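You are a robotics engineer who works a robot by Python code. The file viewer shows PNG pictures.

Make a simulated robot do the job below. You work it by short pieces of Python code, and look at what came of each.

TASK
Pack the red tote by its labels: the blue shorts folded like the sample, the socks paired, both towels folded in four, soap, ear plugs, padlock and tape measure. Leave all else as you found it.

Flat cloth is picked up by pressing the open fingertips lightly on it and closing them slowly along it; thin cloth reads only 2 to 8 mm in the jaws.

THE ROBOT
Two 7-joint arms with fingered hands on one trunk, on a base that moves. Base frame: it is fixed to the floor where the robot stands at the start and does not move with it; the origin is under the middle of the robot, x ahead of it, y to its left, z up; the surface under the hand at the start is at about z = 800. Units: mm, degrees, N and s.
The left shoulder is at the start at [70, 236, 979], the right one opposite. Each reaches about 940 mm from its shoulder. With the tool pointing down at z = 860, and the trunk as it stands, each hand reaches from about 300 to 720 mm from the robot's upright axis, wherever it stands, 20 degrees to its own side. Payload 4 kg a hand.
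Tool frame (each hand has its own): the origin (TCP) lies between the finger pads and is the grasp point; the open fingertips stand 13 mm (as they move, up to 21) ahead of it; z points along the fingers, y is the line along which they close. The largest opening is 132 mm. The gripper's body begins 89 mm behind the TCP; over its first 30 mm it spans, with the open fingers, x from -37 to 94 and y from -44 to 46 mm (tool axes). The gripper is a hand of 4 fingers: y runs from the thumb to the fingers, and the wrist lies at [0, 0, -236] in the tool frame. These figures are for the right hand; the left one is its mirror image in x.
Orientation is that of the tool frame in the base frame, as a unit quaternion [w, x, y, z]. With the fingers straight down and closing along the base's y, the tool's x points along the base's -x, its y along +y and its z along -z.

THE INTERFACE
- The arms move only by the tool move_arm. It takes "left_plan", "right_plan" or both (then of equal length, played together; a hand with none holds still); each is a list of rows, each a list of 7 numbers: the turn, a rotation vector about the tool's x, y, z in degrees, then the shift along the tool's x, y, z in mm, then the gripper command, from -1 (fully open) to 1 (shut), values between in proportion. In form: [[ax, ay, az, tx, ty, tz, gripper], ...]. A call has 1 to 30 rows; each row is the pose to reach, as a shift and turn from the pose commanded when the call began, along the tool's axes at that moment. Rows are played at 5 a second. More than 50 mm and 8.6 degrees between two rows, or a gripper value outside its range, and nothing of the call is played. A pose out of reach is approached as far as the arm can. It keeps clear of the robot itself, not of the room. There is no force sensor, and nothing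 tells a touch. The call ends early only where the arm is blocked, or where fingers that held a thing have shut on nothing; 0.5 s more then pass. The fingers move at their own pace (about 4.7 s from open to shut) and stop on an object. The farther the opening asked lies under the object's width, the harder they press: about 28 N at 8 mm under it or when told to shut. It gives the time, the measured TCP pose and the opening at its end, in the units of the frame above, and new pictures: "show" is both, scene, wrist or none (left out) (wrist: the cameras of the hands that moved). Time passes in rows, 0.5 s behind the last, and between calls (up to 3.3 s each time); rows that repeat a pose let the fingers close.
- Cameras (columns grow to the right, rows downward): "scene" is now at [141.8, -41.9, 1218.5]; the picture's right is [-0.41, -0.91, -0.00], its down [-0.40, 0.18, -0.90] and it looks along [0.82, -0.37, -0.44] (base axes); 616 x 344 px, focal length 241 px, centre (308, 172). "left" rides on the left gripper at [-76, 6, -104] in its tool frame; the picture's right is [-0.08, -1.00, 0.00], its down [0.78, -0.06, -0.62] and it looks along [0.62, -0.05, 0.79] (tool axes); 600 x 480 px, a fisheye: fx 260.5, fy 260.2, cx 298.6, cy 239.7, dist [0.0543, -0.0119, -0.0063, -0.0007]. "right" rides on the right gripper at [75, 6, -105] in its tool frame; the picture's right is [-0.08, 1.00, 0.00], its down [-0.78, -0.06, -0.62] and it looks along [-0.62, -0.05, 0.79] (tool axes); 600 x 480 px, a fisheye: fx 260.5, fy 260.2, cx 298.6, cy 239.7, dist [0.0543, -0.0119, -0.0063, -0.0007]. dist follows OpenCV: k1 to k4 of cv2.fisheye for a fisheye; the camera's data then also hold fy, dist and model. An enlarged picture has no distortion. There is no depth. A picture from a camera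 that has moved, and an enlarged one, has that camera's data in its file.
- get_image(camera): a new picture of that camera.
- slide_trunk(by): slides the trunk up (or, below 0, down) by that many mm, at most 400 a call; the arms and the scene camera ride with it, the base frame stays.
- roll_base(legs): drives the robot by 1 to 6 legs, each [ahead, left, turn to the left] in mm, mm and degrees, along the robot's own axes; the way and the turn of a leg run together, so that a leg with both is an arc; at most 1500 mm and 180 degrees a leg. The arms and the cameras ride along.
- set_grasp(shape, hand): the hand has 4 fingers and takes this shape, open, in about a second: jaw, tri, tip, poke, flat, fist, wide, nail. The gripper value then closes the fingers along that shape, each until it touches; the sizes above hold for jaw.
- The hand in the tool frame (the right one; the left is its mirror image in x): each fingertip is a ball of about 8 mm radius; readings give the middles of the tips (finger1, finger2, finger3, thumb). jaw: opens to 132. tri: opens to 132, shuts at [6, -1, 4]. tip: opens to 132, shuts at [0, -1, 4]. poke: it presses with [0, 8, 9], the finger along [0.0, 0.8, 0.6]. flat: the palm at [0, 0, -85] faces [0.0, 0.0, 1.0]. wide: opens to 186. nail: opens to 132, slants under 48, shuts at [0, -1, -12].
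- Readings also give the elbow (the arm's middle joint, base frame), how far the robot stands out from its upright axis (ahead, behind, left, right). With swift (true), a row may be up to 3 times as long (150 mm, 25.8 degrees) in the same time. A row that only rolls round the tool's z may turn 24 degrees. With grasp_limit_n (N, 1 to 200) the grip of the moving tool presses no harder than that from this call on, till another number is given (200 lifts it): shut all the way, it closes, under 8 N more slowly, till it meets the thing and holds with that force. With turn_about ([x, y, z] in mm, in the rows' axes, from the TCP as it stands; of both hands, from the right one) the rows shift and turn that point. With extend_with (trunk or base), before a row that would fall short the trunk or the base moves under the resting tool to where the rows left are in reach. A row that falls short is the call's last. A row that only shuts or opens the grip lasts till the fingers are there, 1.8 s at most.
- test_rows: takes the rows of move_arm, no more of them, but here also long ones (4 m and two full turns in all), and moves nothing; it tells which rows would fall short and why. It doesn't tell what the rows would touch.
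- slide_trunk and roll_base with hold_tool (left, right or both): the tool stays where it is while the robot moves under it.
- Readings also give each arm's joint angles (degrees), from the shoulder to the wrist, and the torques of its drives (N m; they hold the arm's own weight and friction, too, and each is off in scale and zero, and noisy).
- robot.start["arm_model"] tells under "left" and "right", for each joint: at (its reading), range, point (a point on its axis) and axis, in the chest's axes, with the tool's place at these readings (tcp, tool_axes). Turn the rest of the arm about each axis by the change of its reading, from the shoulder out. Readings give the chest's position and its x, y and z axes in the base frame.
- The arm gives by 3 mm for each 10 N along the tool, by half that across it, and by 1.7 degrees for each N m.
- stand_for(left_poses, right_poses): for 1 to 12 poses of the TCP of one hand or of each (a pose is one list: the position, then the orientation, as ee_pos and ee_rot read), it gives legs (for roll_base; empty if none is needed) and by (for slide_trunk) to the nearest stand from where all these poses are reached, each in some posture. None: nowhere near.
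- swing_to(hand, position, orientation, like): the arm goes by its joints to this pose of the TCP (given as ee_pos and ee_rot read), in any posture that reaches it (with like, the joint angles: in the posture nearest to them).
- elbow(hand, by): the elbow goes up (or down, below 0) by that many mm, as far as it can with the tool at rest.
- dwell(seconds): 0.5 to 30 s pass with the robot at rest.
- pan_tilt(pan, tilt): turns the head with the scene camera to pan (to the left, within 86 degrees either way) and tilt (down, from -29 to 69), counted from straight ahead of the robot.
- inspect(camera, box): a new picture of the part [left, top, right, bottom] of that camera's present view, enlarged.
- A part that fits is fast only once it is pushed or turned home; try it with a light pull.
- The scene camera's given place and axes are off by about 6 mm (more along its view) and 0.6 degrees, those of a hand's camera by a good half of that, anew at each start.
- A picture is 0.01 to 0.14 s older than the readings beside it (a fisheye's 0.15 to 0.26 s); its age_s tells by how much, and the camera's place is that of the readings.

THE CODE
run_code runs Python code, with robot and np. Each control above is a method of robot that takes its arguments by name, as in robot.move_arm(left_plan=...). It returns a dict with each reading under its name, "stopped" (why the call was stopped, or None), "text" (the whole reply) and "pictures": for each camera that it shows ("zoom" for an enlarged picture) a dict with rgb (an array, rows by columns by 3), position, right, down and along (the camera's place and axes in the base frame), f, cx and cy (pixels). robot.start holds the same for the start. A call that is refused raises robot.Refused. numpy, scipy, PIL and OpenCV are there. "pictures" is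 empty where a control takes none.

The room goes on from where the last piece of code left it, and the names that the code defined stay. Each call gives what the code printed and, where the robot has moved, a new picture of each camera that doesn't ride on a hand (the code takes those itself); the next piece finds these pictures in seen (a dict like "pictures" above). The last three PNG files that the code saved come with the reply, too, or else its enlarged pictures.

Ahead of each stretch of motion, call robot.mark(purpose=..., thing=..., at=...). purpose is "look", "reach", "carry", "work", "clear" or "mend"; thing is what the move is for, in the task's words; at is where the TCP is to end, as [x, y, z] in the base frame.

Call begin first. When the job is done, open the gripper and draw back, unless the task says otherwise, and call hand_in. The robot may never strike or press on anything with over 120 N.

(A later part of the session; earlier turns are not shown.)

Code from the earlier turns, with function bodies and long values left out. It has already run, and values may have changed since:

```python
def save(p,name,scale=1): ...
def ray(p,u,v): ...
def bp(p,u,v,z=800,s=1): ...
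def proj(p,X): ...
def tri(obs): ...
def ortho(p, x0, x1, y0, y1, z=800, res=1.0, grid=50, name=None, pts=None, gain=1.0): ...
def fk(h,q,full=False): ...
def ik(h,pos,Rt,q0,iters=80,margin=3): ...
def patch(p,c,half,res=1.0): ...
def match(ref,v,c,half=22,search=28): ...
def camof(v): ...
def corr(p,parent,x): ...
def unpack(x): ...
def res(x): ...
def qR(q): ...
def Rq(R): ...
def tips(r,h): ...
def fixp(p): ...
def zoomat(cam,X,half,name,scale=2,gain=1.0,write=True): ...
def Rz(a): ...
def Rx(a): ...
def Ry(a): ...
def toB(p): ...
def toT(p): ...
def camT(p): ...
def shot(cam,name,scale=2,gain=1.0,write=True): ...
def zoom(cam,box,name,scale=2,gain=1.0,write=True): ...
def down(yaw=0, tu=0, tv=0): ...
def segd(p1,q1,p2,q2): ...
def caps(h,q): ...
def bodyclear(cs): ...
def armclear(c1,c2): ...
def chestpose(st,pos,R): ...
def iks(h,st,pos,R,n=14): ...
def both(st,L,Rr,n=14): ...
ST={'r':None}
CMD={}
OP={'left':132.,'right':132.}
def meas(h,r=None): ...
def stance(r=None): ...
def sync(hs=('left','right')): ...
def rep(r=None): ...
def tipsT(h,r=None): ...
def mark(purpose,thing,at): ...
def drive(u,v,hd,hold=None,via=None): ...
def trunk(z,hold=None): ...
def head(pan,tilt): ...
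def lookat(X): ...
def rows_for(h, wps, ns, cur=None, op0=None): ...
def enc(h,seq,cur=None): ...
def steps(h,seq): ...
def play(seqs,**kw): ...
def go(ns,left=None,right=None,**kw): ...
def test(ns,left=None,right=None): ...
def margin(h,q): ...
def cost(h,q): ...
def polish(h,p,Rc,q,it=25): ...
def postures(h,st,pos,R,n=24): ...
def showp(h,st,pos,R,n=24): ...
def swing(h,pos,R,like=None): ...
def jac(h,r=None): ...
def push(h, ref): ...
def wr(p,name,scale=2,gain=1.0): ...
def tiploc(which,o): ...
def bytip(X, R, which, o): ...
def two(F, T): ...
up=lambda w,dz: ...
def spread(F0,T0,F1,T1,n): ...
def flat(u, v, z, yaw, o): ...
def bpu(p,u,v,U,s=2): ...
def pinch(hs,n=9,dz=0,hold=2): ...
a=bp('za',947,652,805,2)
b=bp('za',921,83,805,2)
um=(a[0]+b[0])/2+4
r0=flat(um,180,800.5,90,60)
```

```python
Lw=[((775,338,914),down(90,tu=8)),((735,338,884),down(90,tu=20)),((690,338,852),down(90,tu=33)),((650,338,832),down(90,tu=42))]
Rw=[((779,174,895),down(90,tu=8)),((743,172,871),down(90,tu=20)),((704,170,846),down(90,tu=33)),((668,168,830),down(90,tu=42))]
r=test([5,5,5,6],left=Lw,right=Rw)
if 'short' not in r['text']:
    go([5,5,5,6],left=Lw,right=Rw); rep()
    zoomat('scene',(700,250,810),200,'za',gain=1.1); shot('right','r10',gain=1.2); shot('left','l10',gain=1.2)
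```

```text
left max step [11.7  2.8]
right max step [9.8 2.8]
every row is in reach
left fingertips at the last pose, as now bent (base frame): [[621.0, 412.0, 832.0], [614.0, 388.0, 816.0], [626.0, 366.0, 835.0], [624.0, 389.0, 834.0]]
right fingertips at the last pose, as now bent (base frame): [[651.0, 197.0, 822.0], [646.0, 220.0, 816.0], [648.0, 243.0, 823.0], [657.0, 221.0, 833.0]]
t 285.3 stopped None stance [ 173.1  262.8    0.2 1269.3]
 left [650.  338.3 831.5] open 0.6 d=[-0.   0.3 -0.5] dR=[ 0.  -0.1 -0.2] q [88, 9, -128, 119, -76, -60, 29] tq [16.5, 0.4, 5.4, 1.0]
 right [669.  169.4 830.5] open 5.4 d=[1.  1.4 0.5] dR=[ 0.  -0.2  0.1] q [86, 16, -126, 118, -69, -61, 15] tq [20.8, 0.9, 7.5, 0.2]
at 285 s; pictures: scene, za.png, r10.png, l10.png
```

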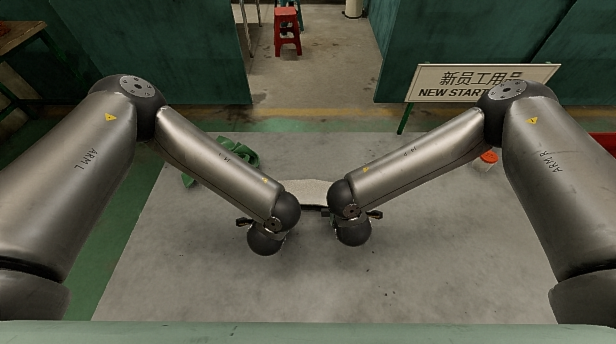

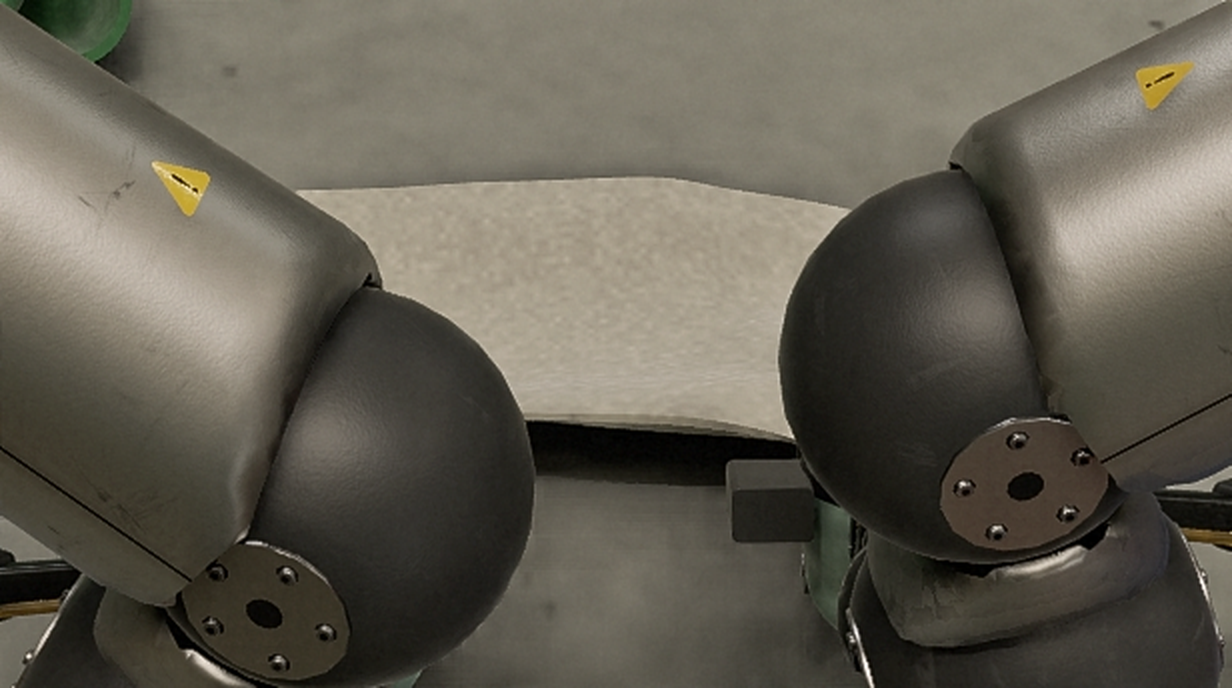

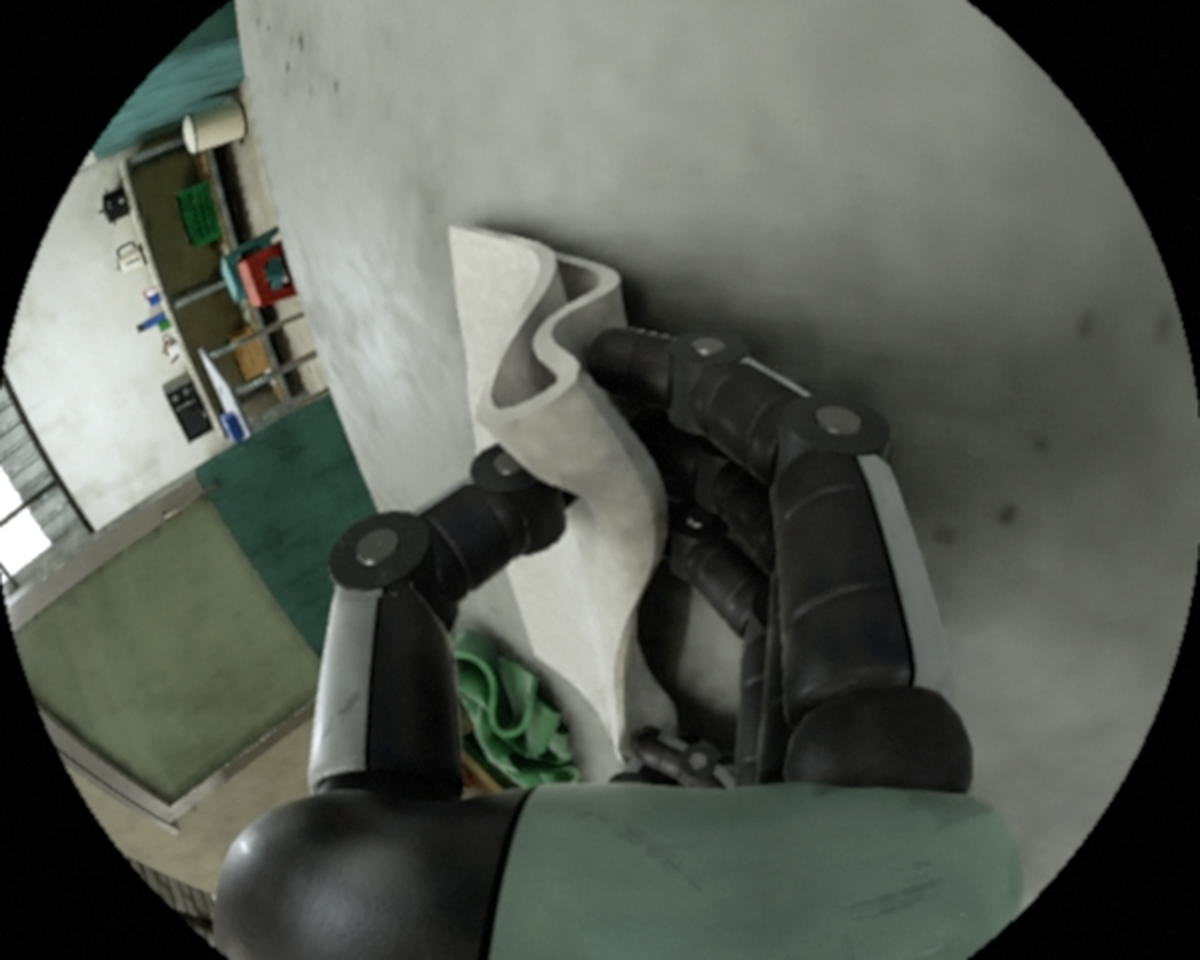

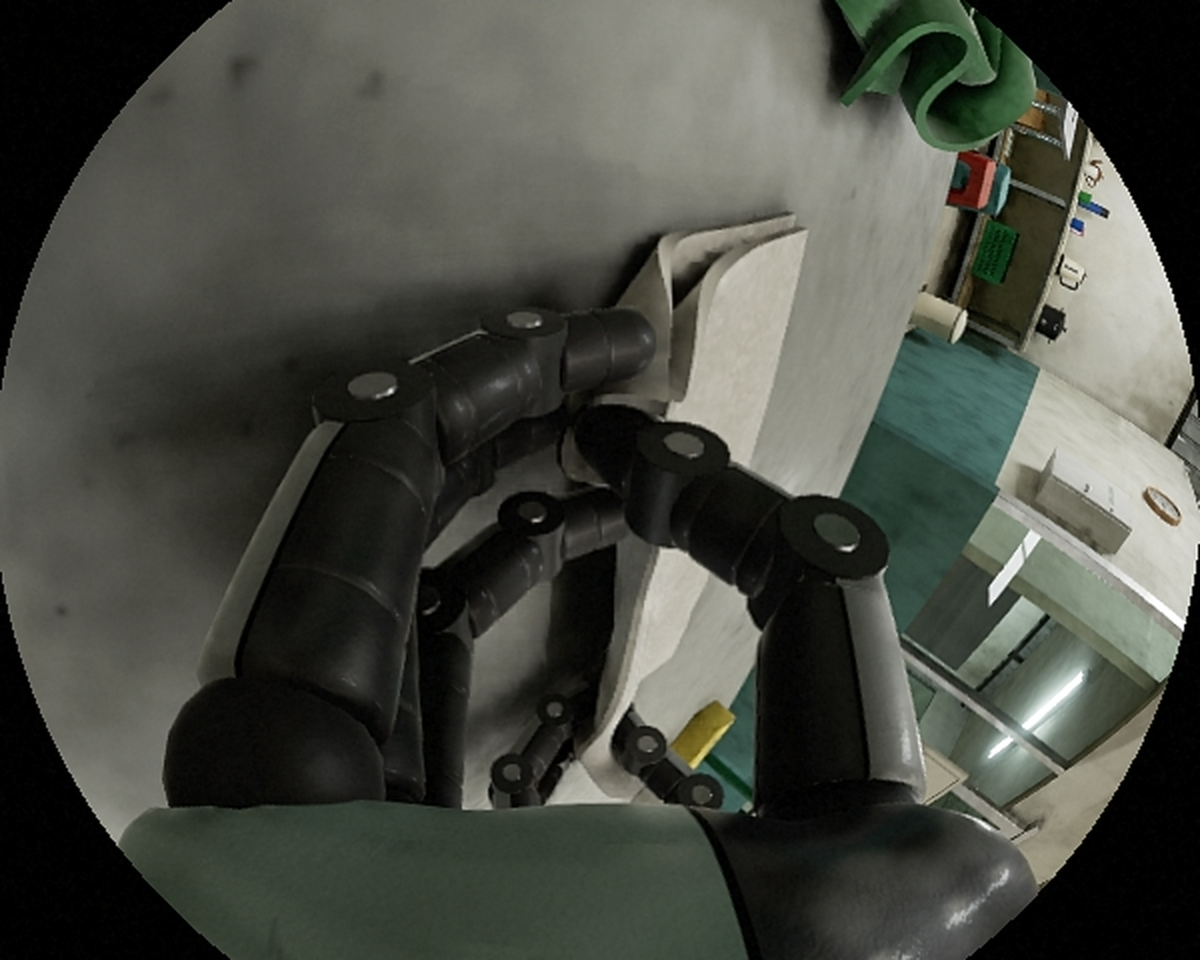

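```python
mark('clear','the beige towel',(600,420,920))
OP['left']=1; OP['right']=5
Lw=[((645,338,838),None,28),((600,338,846),down(90,tu=36),40),((600,430,935),down(90,tu=8),55)]
Rw=[((662,168,837),None,30),((605,168,846),down(90,tu=36),42),((600,60,935),down(90,tu=8),55)]
r=test([6,6,9],left=Lw,right=Rw)
if 'short' not in r['text']:
    go([6,6,9],left=Lw,right=Rw); rep()
    zoomat('scene',(700,250,810),200,'za',gain=1.1); ortho('za',580,820,90,420,z=808,res=0.5,name='oa'); shot('right','r10',gain=1.2)
```

```text
left max step [21.8  4.3]
right max step [23.9  4.3]
right hand would fall short: row 10, 11, 12 (row 10: the arm would meet the other arm; short by 13.0 mm and 1.0 degrees; another posture of the arm reaches the last pose; with extend_with the robot looks for a place from which the rows are in reach)
left fingertips at the last pose, as now bent (base frame): [[565.0, 500.0, 934.0], [550.0, 475.0, 926.0], [570.0, 454.0, 935.0], [567.0, 477.0, 935.0]]
right fingertips at the last pose, as now bent (base frame): [[589.0, 84.0, 931.0], [581.0, 107.0, 928.0], [586.0, 130.0, 931.0], [600.0, 108.0, 935.0]]
at 285 s; pictures: scene
```

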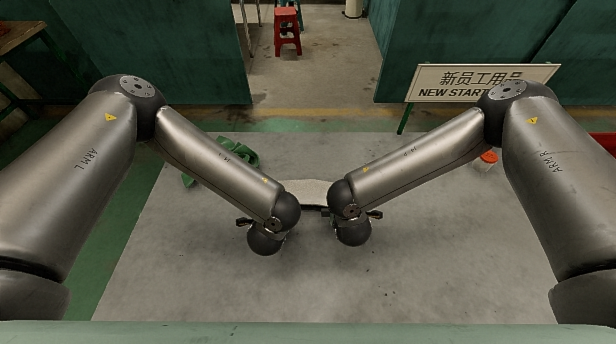

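```python
Lw=[((645,339,838),None,28),((605,352,846),down(90,tu=33),40),((600,440,935),down(90,tu=5),55)]
Rw=[((662,166,837),None,30),((610,150,846),down(90,tu=33),42),((600,50,935),down(90,tu=5),55)]
r=test([6,6,9],left=Lw,right=Rw)
if 'short' not in r['text']:
    go([6,6,9],left=Lw,right=Rw); rep()
    zoomat('scene',(700,250,810),200,'za',gain=1.1); ortho('za',580,820,90,420,z=808,res=0.5,name='oa'); shot('right','r10',gain=1.2)
```

```text
left max step [20.3  4. ]
right max step [21.5  4. ]
every row is in reach
left fingertips at the last pose, as now bent (base frame): [[564.0, 510.0, 934.0], [548.0, 485.0, 926.0], [569.0, 464.0, 935.0], [567.0, 487.0, 935.0]]
right fingertips at the last pose, as now bent (base frame): [[590.0, 74.0, 931.0], [581.0, 97.0, 929.0], [586.0, 120.0, 931.0], [601.0, 98.0, 934.0]]
t 290.1 stopped None stance [ 173.   262.8    0.2 1269.8]
 left [599.6 441.1 934.7] open 54.0 d=[-0.4  1.1 -0.3] dR=[-0.1  0.1 -0.1] q [112, 39, -122, 129, -65, -2, -4] tq [15.0, -2.2, 7.4, -0.8]
 right [600.4  50.9 935. ] open 53.4 d=[ 0.4  0.9 -0. ] dR=[-0.1 -0.1  0.1] q [109, 46, -118, 129, -70, -4, -10] tq [19.0, -0.9, 9.9, -0.8]
at 290 s; pictures: scene, za.png, oa.png, r10.png
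```

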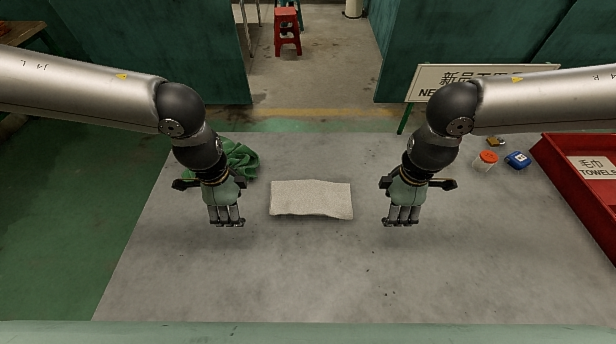

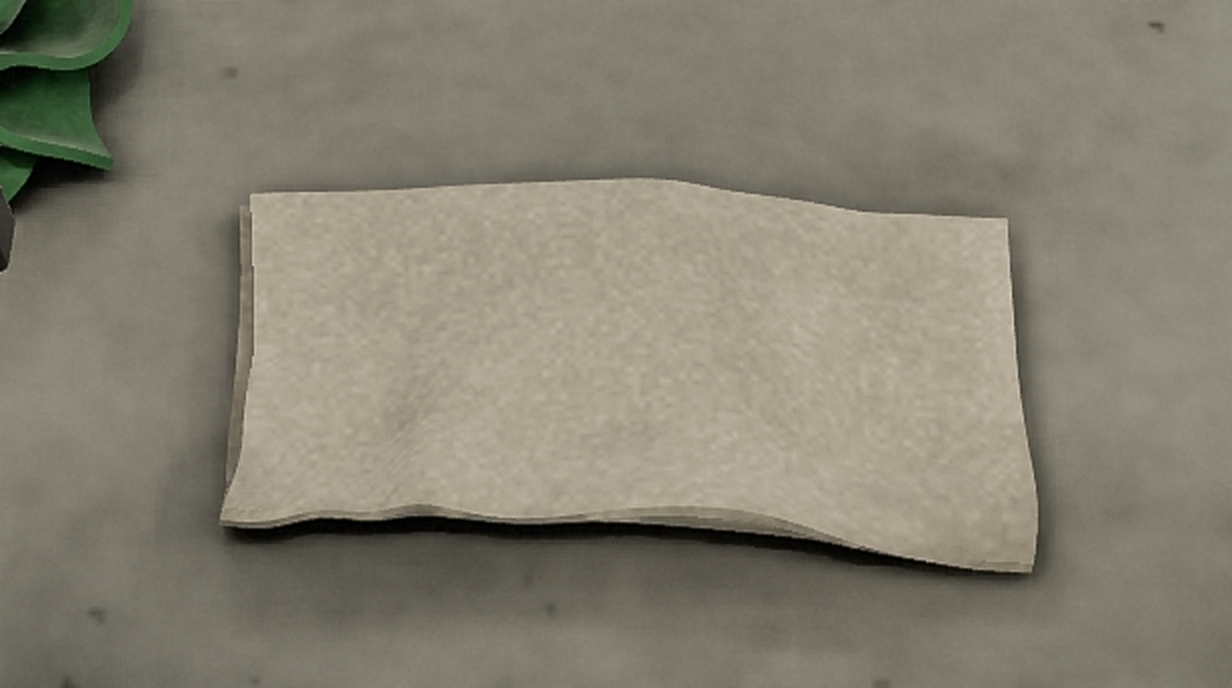

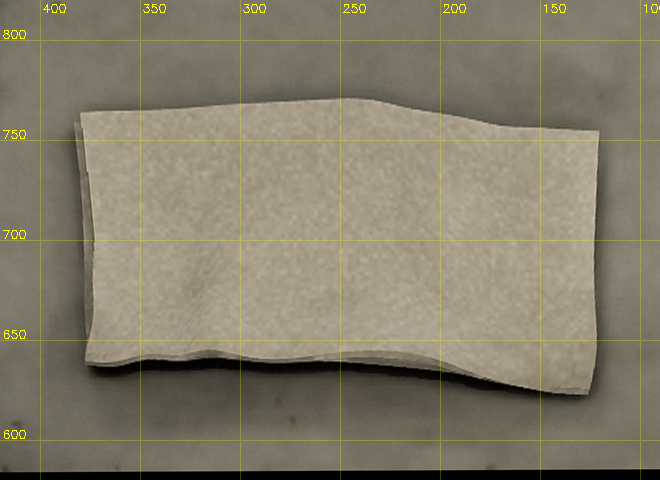

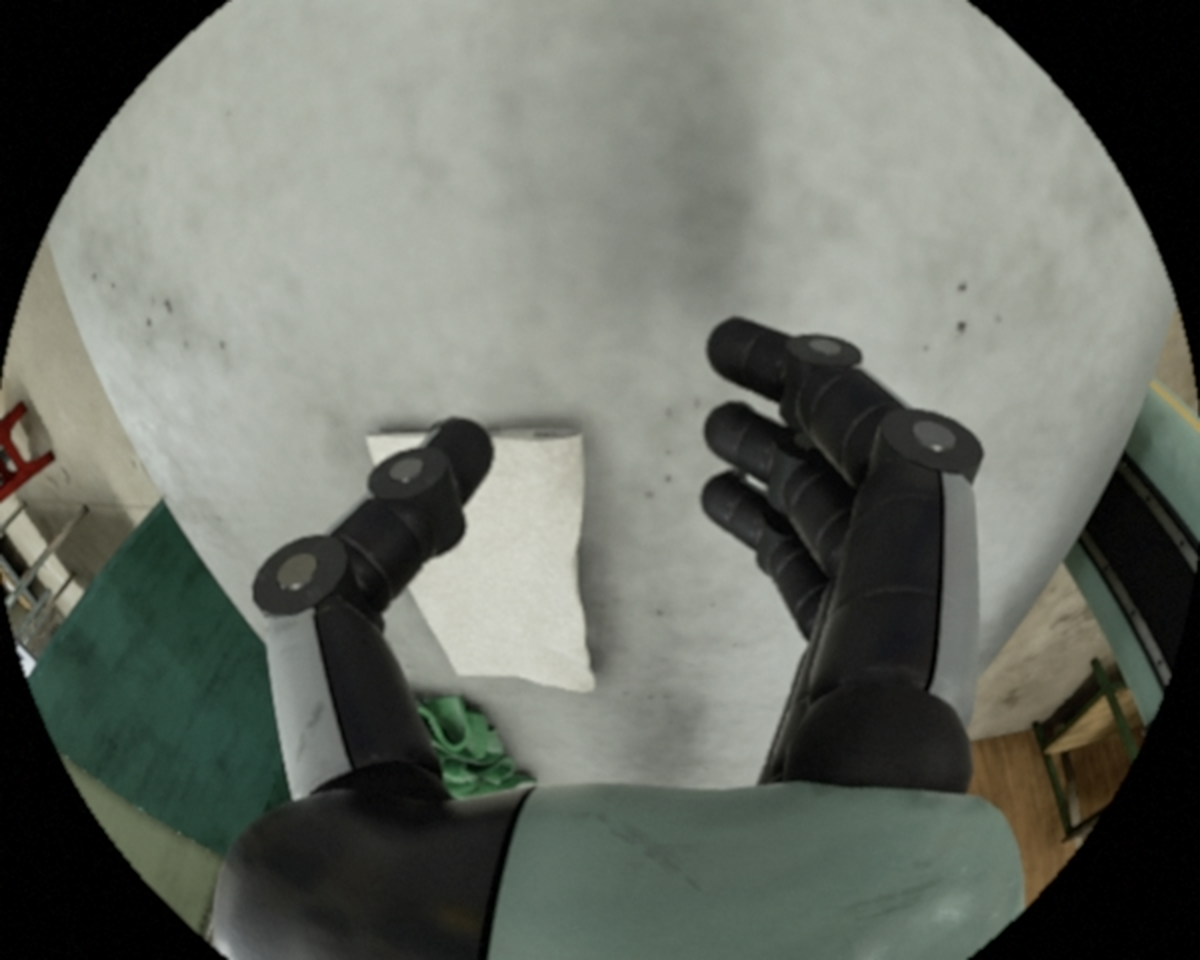

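```python
mark('reach','the beige towel',(704,248,818))
r0=flat(704,247.5,803,-2,58)
Rw=[flat(680,200,895,25,58),flat(704,247.5,835,-2,58),r0]; Lw=[((570,500,945),down(90),55),((560,520,950),down(90),55),(None,None,55)]
r=test([12,7,5],right=Rw,left=Lw)
if 'short' not in r['text']:
    go([12,7,5],right=Rw,left=Lw); rep(); print(tipsT('right')-[0,0,8])
    mark('work','the beige towel',(704,248,1000))
    go([14,3],right=[(CMD['right'][0]+[0,0,-1],down(-2),0),(None,None,0)],grasp_limit_n=15); rep(); print(ST['r']['right_fingertips'])
    shot('right','r10',gain=1.2)
    go(12,right=[((704,248,930),down(-2))]); rep(); print(ST['r']['right_fingertips'])
    shot('right','r11',gain=1.2); shot('left','l10',gain=1.2)
```

```text
left max step [7.  0.7]
right max step [18.   6.4]
every row is in reach
left fingertips at the last pose, as now bent (base frame): [[481.0, 583.0, 945.0], [483.0, 560.0, 945.0], [484.0, 538.0, 945.0], [554.0, 566.0, 946.0]]
right fingertips at the last pose, as now bent (base frame): [[658.0, 337.0, 811.0], [681.0, 338.0, 811.0], [704.0, 339.0, 810.0], [685.0, 267.0, 810.0]]
t 296.1 stopped None stance [ 173.   262.8    0.1 1269.8]
 left [560.3 520.5 949.7] open 54.0 d=[ 0.3  0.5 -0.3] dR=[ 0.1  0.1 -0. ] q [119, 54, -127, 134, -70, 3, -15] tq [12.7, -3.8, 6.9, -0.9]
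 right [704.6 249.7 818.8] open 57.4 d=[0.6 1.9 3.6] dR=[ 0.1 -0.  -0.1] q [87, 8, -112, 80, -66, 1, 75] tq [21.6, 0.8, 8.4, -0.8]
[[682.9 286.4 806.8]
 [706.5 287.  806.2]
 [728.8 286.  807.1]
 [703.6 212.2 805.3]]
t 299.7 stopped None stance [ 173.1  262.8    0.2 1269.8]
 left [560.2 521.  949.7] open 54.0 d=[ 0.2  1.  -0.3] dR=[ 0.1  0.1 -0. ] q [119, 54, -127, 134, -70, 3, -15] tq [12.9, -4.1, 7.3, -0.4]
 right [704.8 251.7 818.3] open 18.8 d=[0.8 3.9 4.1] dR=[ 0.7 -0.3  0.1] q [87, 7, -112, 80, -66, 1, 75] tq [20.3, 1.6, 5.9, -0.8]
[[23.4, 14.7, 4.1], [-0.4, 18.1, 5.5], [-22.9, 16.2, 3.7], [0.6, -13.8, 1.7]]
t 303.4 stopped None stance [ 173.1  262.8    0.2 1269.3]
 left [560.6 520.9 949.8] open 54.0 d=[ 0.6  0.9 -0.2] dR=[ 0.1  0.1 -0. ] q [119, 54, -126, 134, -70, 3, -15] tq [13.0, -3.8, 7.1, -0.8]
 right [704.3 248.8 929.7] open 13.2 d=[ 0.3  0.8 -0.3] dR=[0.  0.  0.1] q [103, 8, -113, 89, -69, 13, 82] tq [26.4, 2.4, 10.8, -1.8]
[[22.8, 10.9, 4.6], [-0.5, 15.7, 4.8], [-23.0, 13.6, 4.8], [-0.7, -11.2, 1.3]]
at 304 s; pictures: scene, r10.png, r11.png, l10.png
```

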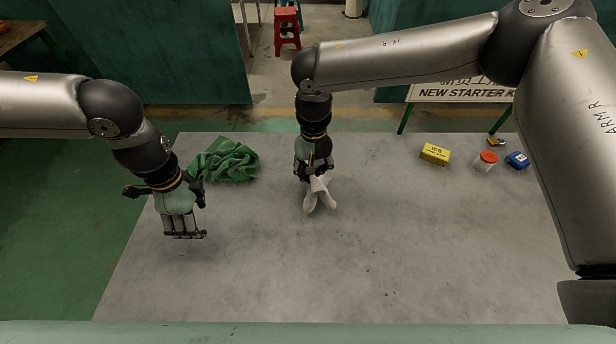

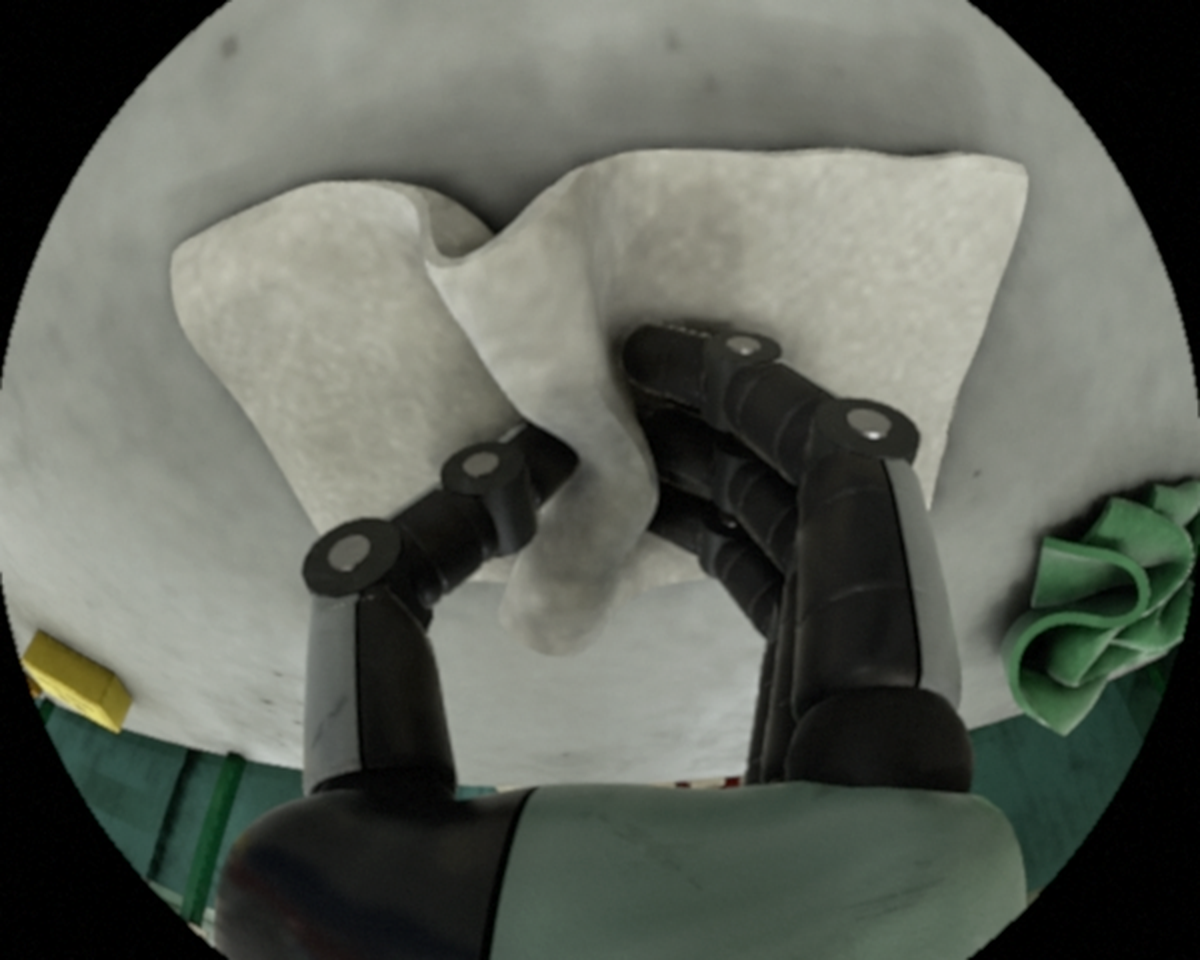

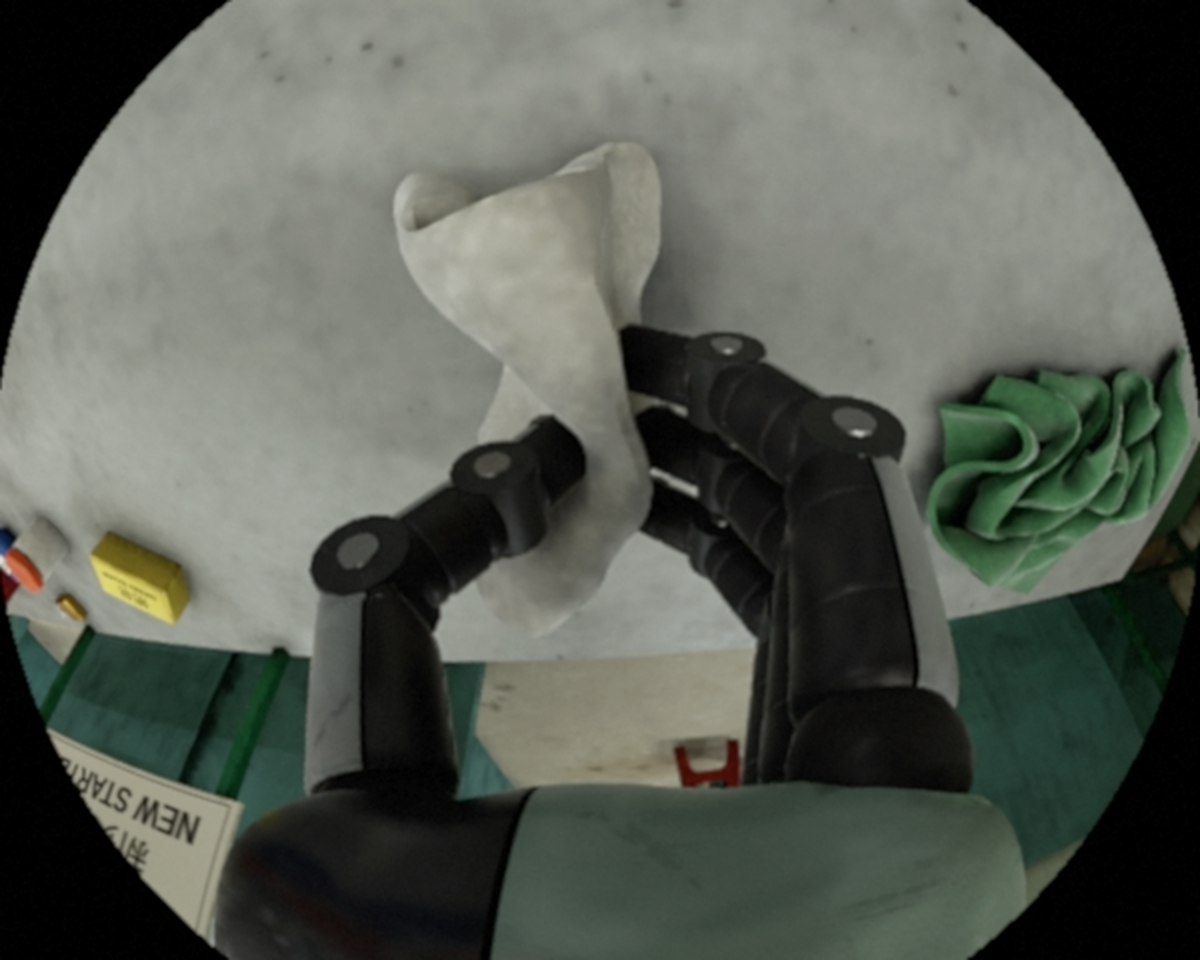

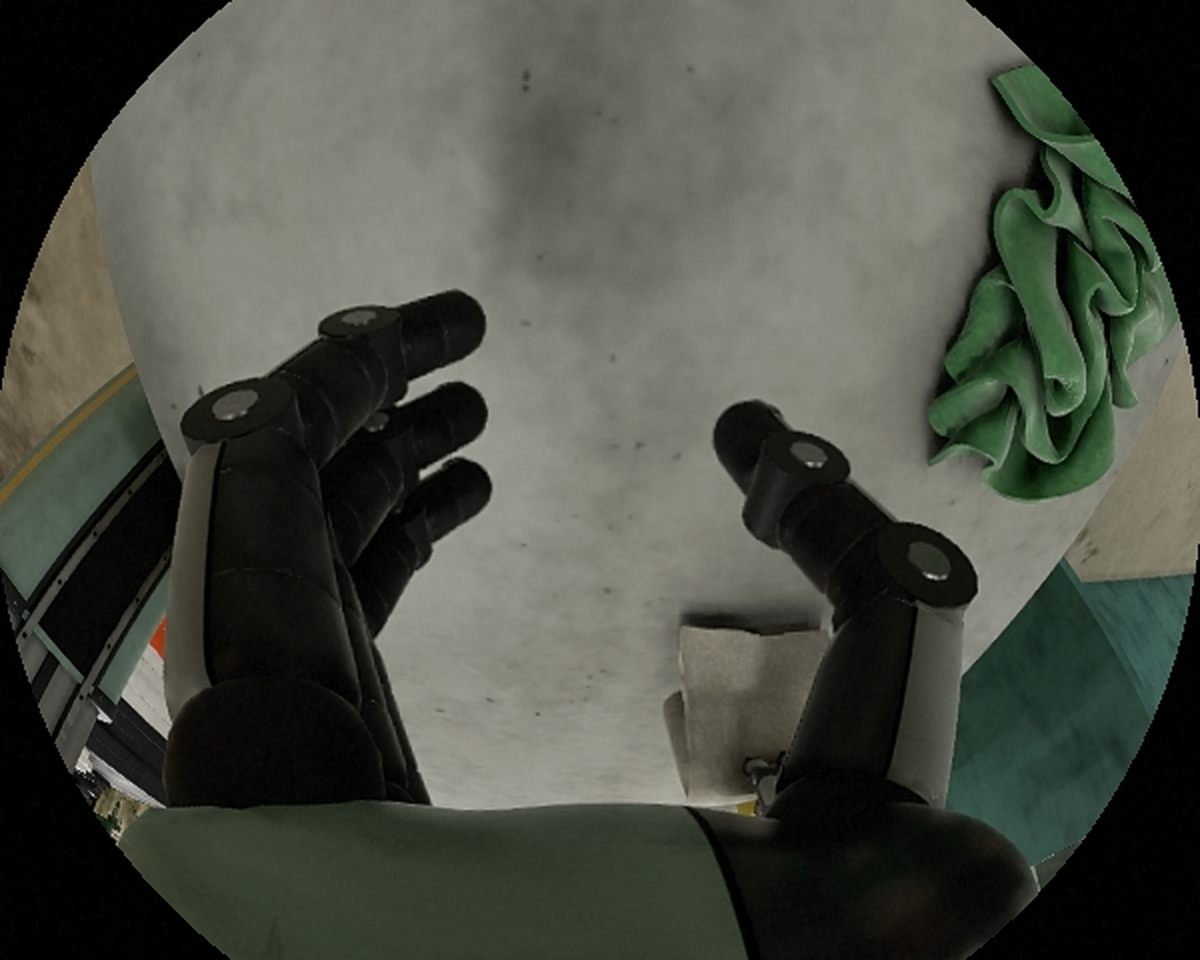

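```python
mark('carry','the beige towel',(765,-842,835))
Rw=[((760,112,1025),down(90))]
r=test([18],right=Rw)
if 'short' not in r['text']:
    go([18],right=Rw)
    drive(175,-690,0); rep(); print(ST['r']['right_fingertips'])
    zoomat('scene',CMD['right'][0]-[0,0,70],150,'za',gain=1.2); shot('right','r10',gain=1.2)
```

```text
right max step [12.5  6.5]
every row is in reach
right fingertips at the last pose, as now bent (base frame): [[740.0, 149.0, 1021.0], [734.0, 171.0, 1020.0], [734.0, 194.0, 1020.0], [760.0, 173.0, 1024.0]]
t 313.0 stopped None stance [ 172.4 -686.5   -0.5 1270.9]
 left [ 559.3 -427.6  949.3] open 54.0 d=[-3.1  6.5 -0.7] dR=[0.1 0.1 0.3] q [119, 54, -127, 134, -70, 3, -15] tq [13.2, -3.9, 7.1, -0.9]
 right [ 757.7 -835.9 1025. ] open 12.0 d=[ 0.3  8.6 -0. ] dR=[-0.2  0.   0.4] q [120, 20, -127, 89, -65, 28, -24] tq [26.2, 0.8, 9.6, -3.7]
[[22.8, 10.9, 4.6], [0.2, 15.1, 5.6], [-22.8, 12.6, 4.8], [-0.4, -10.1, 1.2]]
at 313 s; pictures: scene, za.png, r10.png
```

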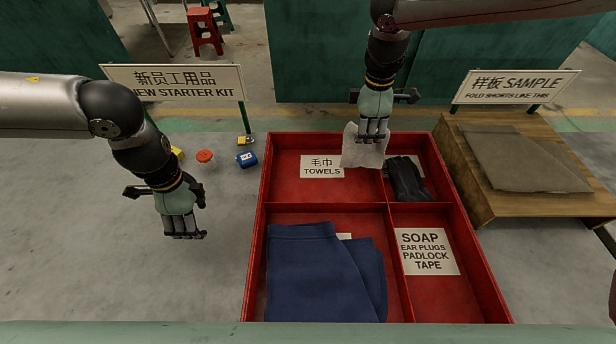

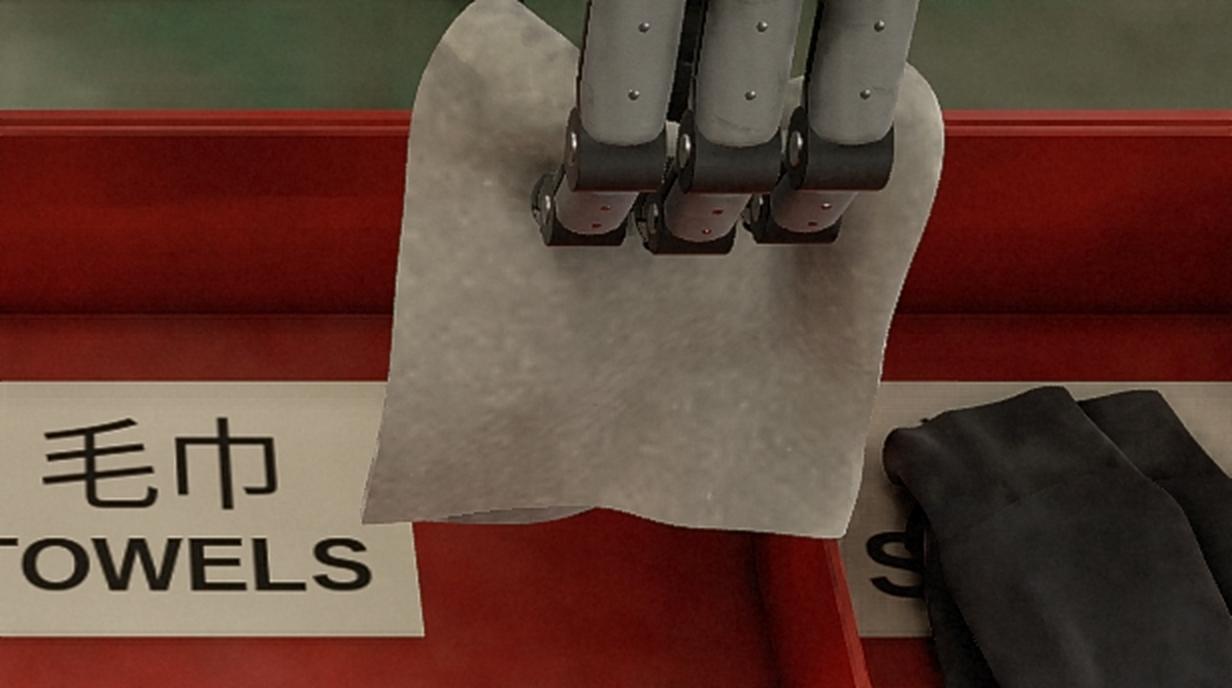

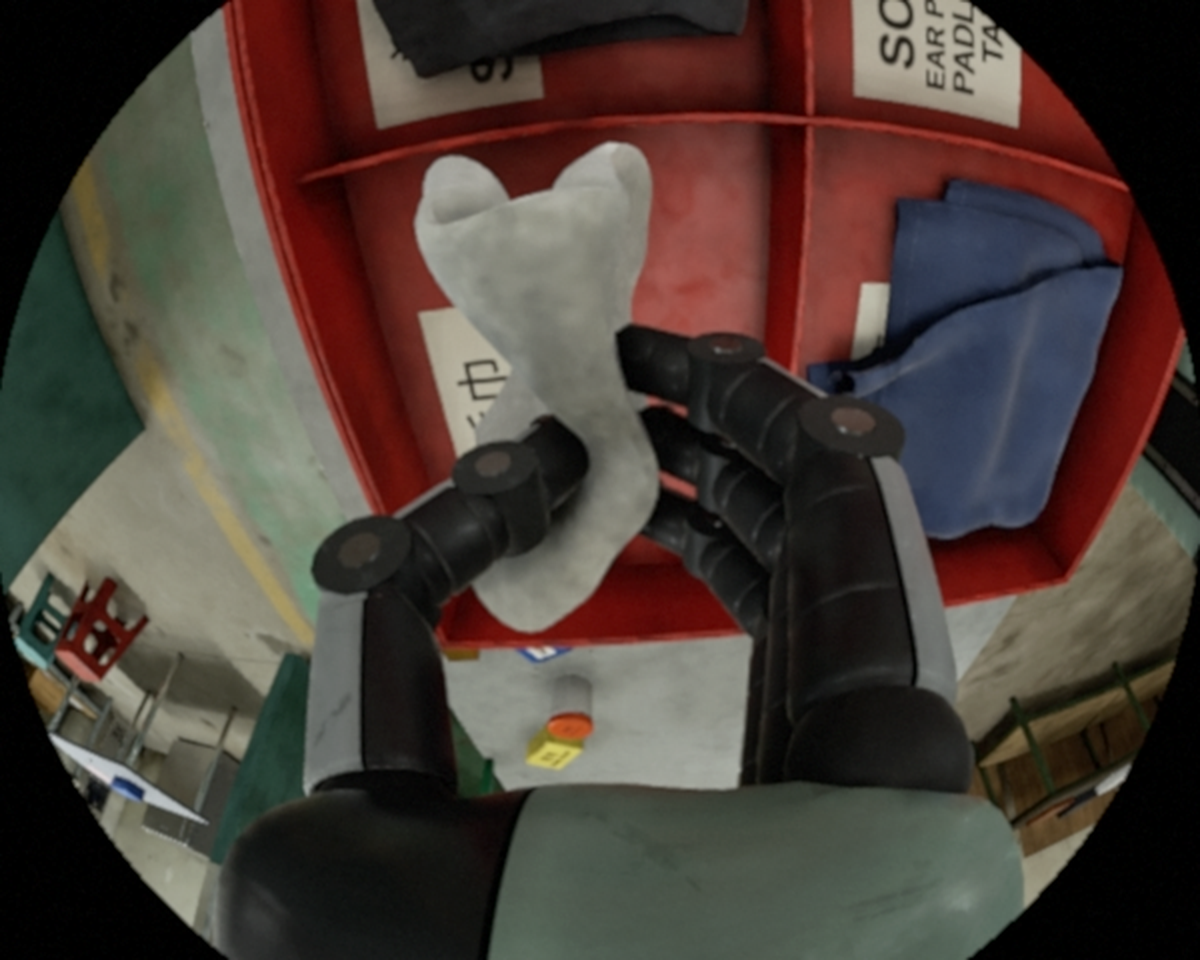

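```python
sync()
rep()
print(stance())
shot('scene','s_a')
shot('right','r_a')
```

```text
t 313.0 stopped None stance [ 172.4 -686.5   -0.5 1270.9]
 left [ 559.3 -427.6  949.3] open 54.0 d=[0. 0. 0.] dR=[0. 0. 0.] q [119, 54, -127, 134, -70, 3, -15] tq [13.2, -3.9, 7.1, -0.9]
 right [ 757.7 -835.9 1025. ] open 12.0 d=[0. 0. 0.] dR=[0. 0. 0.] q [120, 20, -127, 89, -65, 28, -24] tq [26.2, 0.8, 9.6, -3.7]
[ 172.4 -686.5   -0.5 1270.9]
at 313 s; pictures: s_a.png, r_a.png
```

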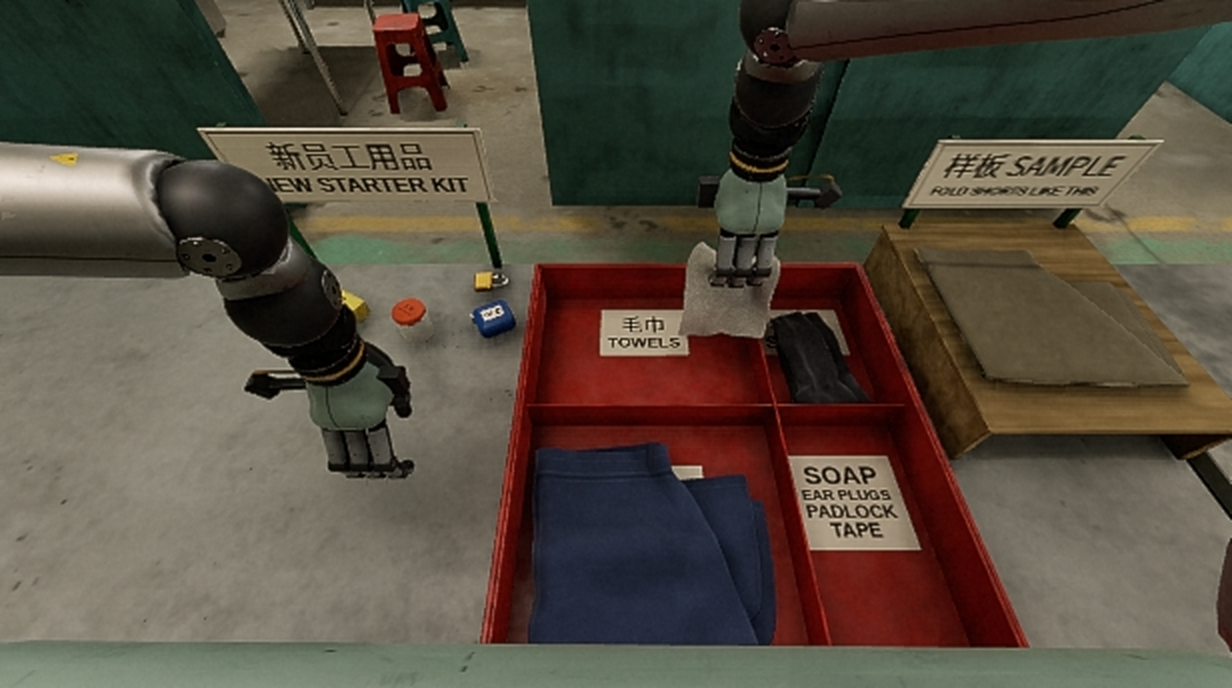

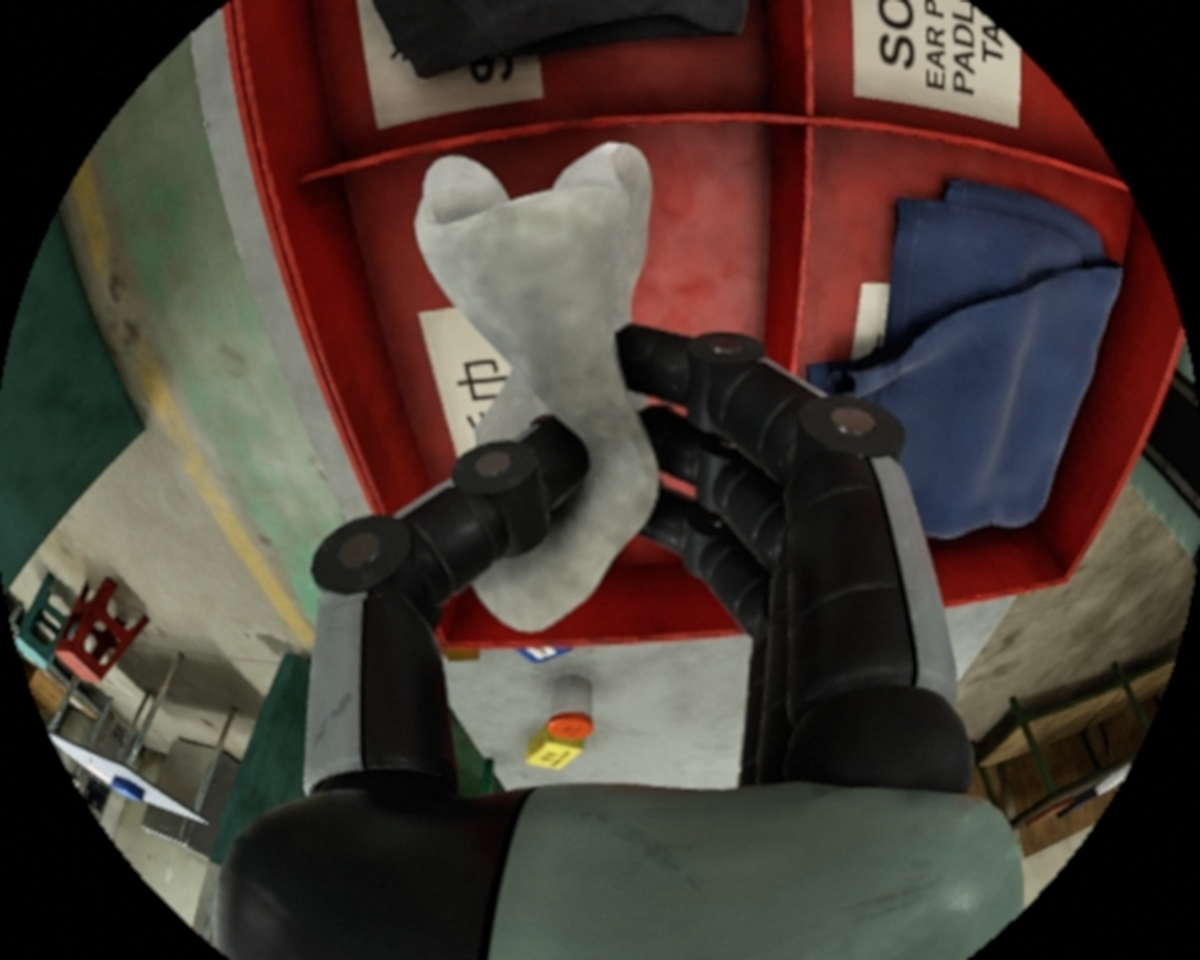

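```python
print(tri([('s_a',765,337,2),('r_a',612,146,2)]))
for z in (900,915,930,945):
    print(z,bp('r_a',612,150,z,2).round(),bp('r_a',455,160,z,2).round(),bp('s_a',765,337,z,2).round(),bp('s_a',680,335,z,2).round())
zoomat('scene',(760,-836,980),110,'z_a')
```

```text
(array([ 746.5, -910.5,  898.6]), [4.1, 4.1])
900 [ 749. -905.  900.] [ 814. -910.  900.] [ 743. -914.  900.] [ 747. -787.  900.]
915 [ 749. -906.  915.] [ 810. -910.  915.] [ 732. -908.  915.] [ 735. -784.  915.]
930 [ 749. -907.  930.] [ 806. -911.  930.] [ 720. -902.  930.] [ 723. -782.  930.]
945 [ 749. -907.  945.] [ 802. -911.  945.] [ 708. -896.  945.] [ 712. -779.  945.]
at 313 s; pictures: z_a.png
```

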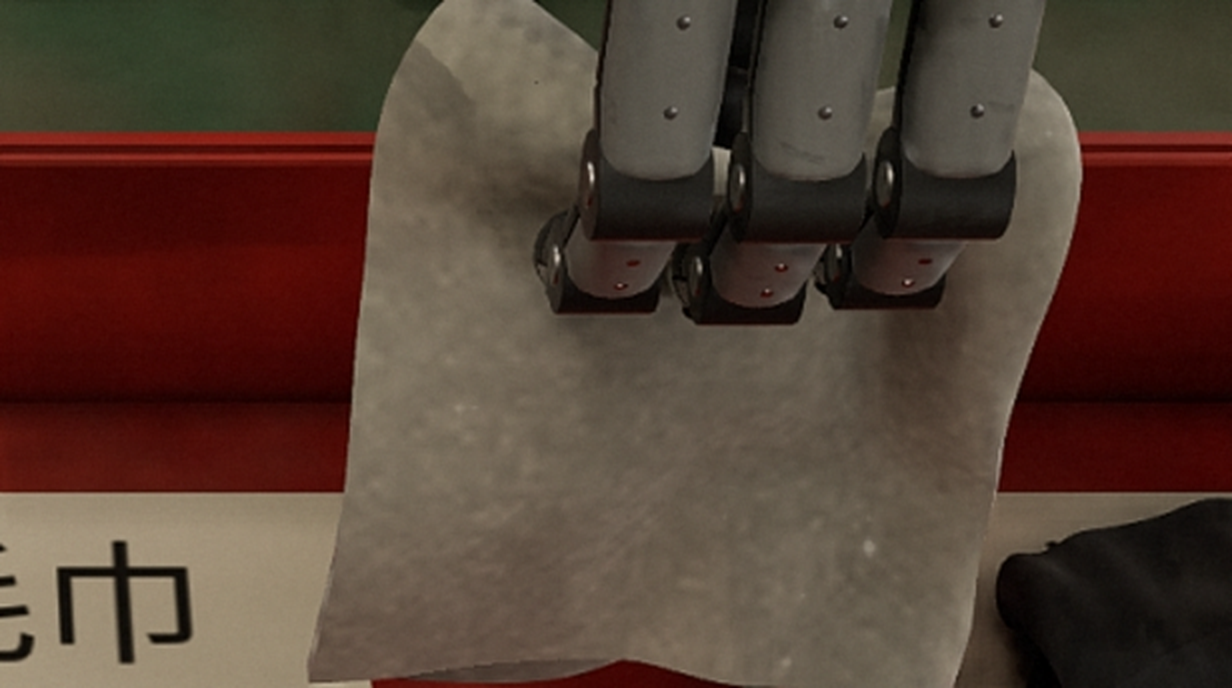

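```python
w=[((820,-832,940),down(90,28),None)]
w2=w+[((795,-832,885),down(90,34),None),((762,-832,836),down(90,36),None)]
r=test([7,5,5],right=w2)
if 'short' not in r['text']:
    mark('carry','beige towel',(762,-832,836))
    go([7],right=w)
    rep()
    shot('right','r_a'); zoomat('scene',(800,-836,880),160,'z_a')
```

```text
right max step [20.4  5.5]
every row is in reach
right fingertips at the last pose, as now bent (base frame): [[820.0, -793.0, 826.0], [817.0, -770.0, 822.0], [817.0, -747.0, 825.0], [834.0, -769.0, 841.0]]
t 315.4 stopped None stance [ 172.4 -686.7   -0.5 1270.7]
 left [ 559.3 -428.5  949.7] open 54.0 d=[ 0.  -0.9  0.4] dR=[0. 0. 0.] q [119, 54, -127, 134, -70, 3, -15] tq [12.9, -4.1, 7.1, -0.8]
 right [ 819.9 -832.5  939.5] open 11.0 d=[-0.1 -0.5 -0.5] dR=[ 0.2 -0.  -0. ] q [107, 27, -124, 100, -53, -16, -20] tq [25.6, 1.1, 10.3, -2.3]
at 316 s; pictures: scene, r_a.png, z_a.png
```

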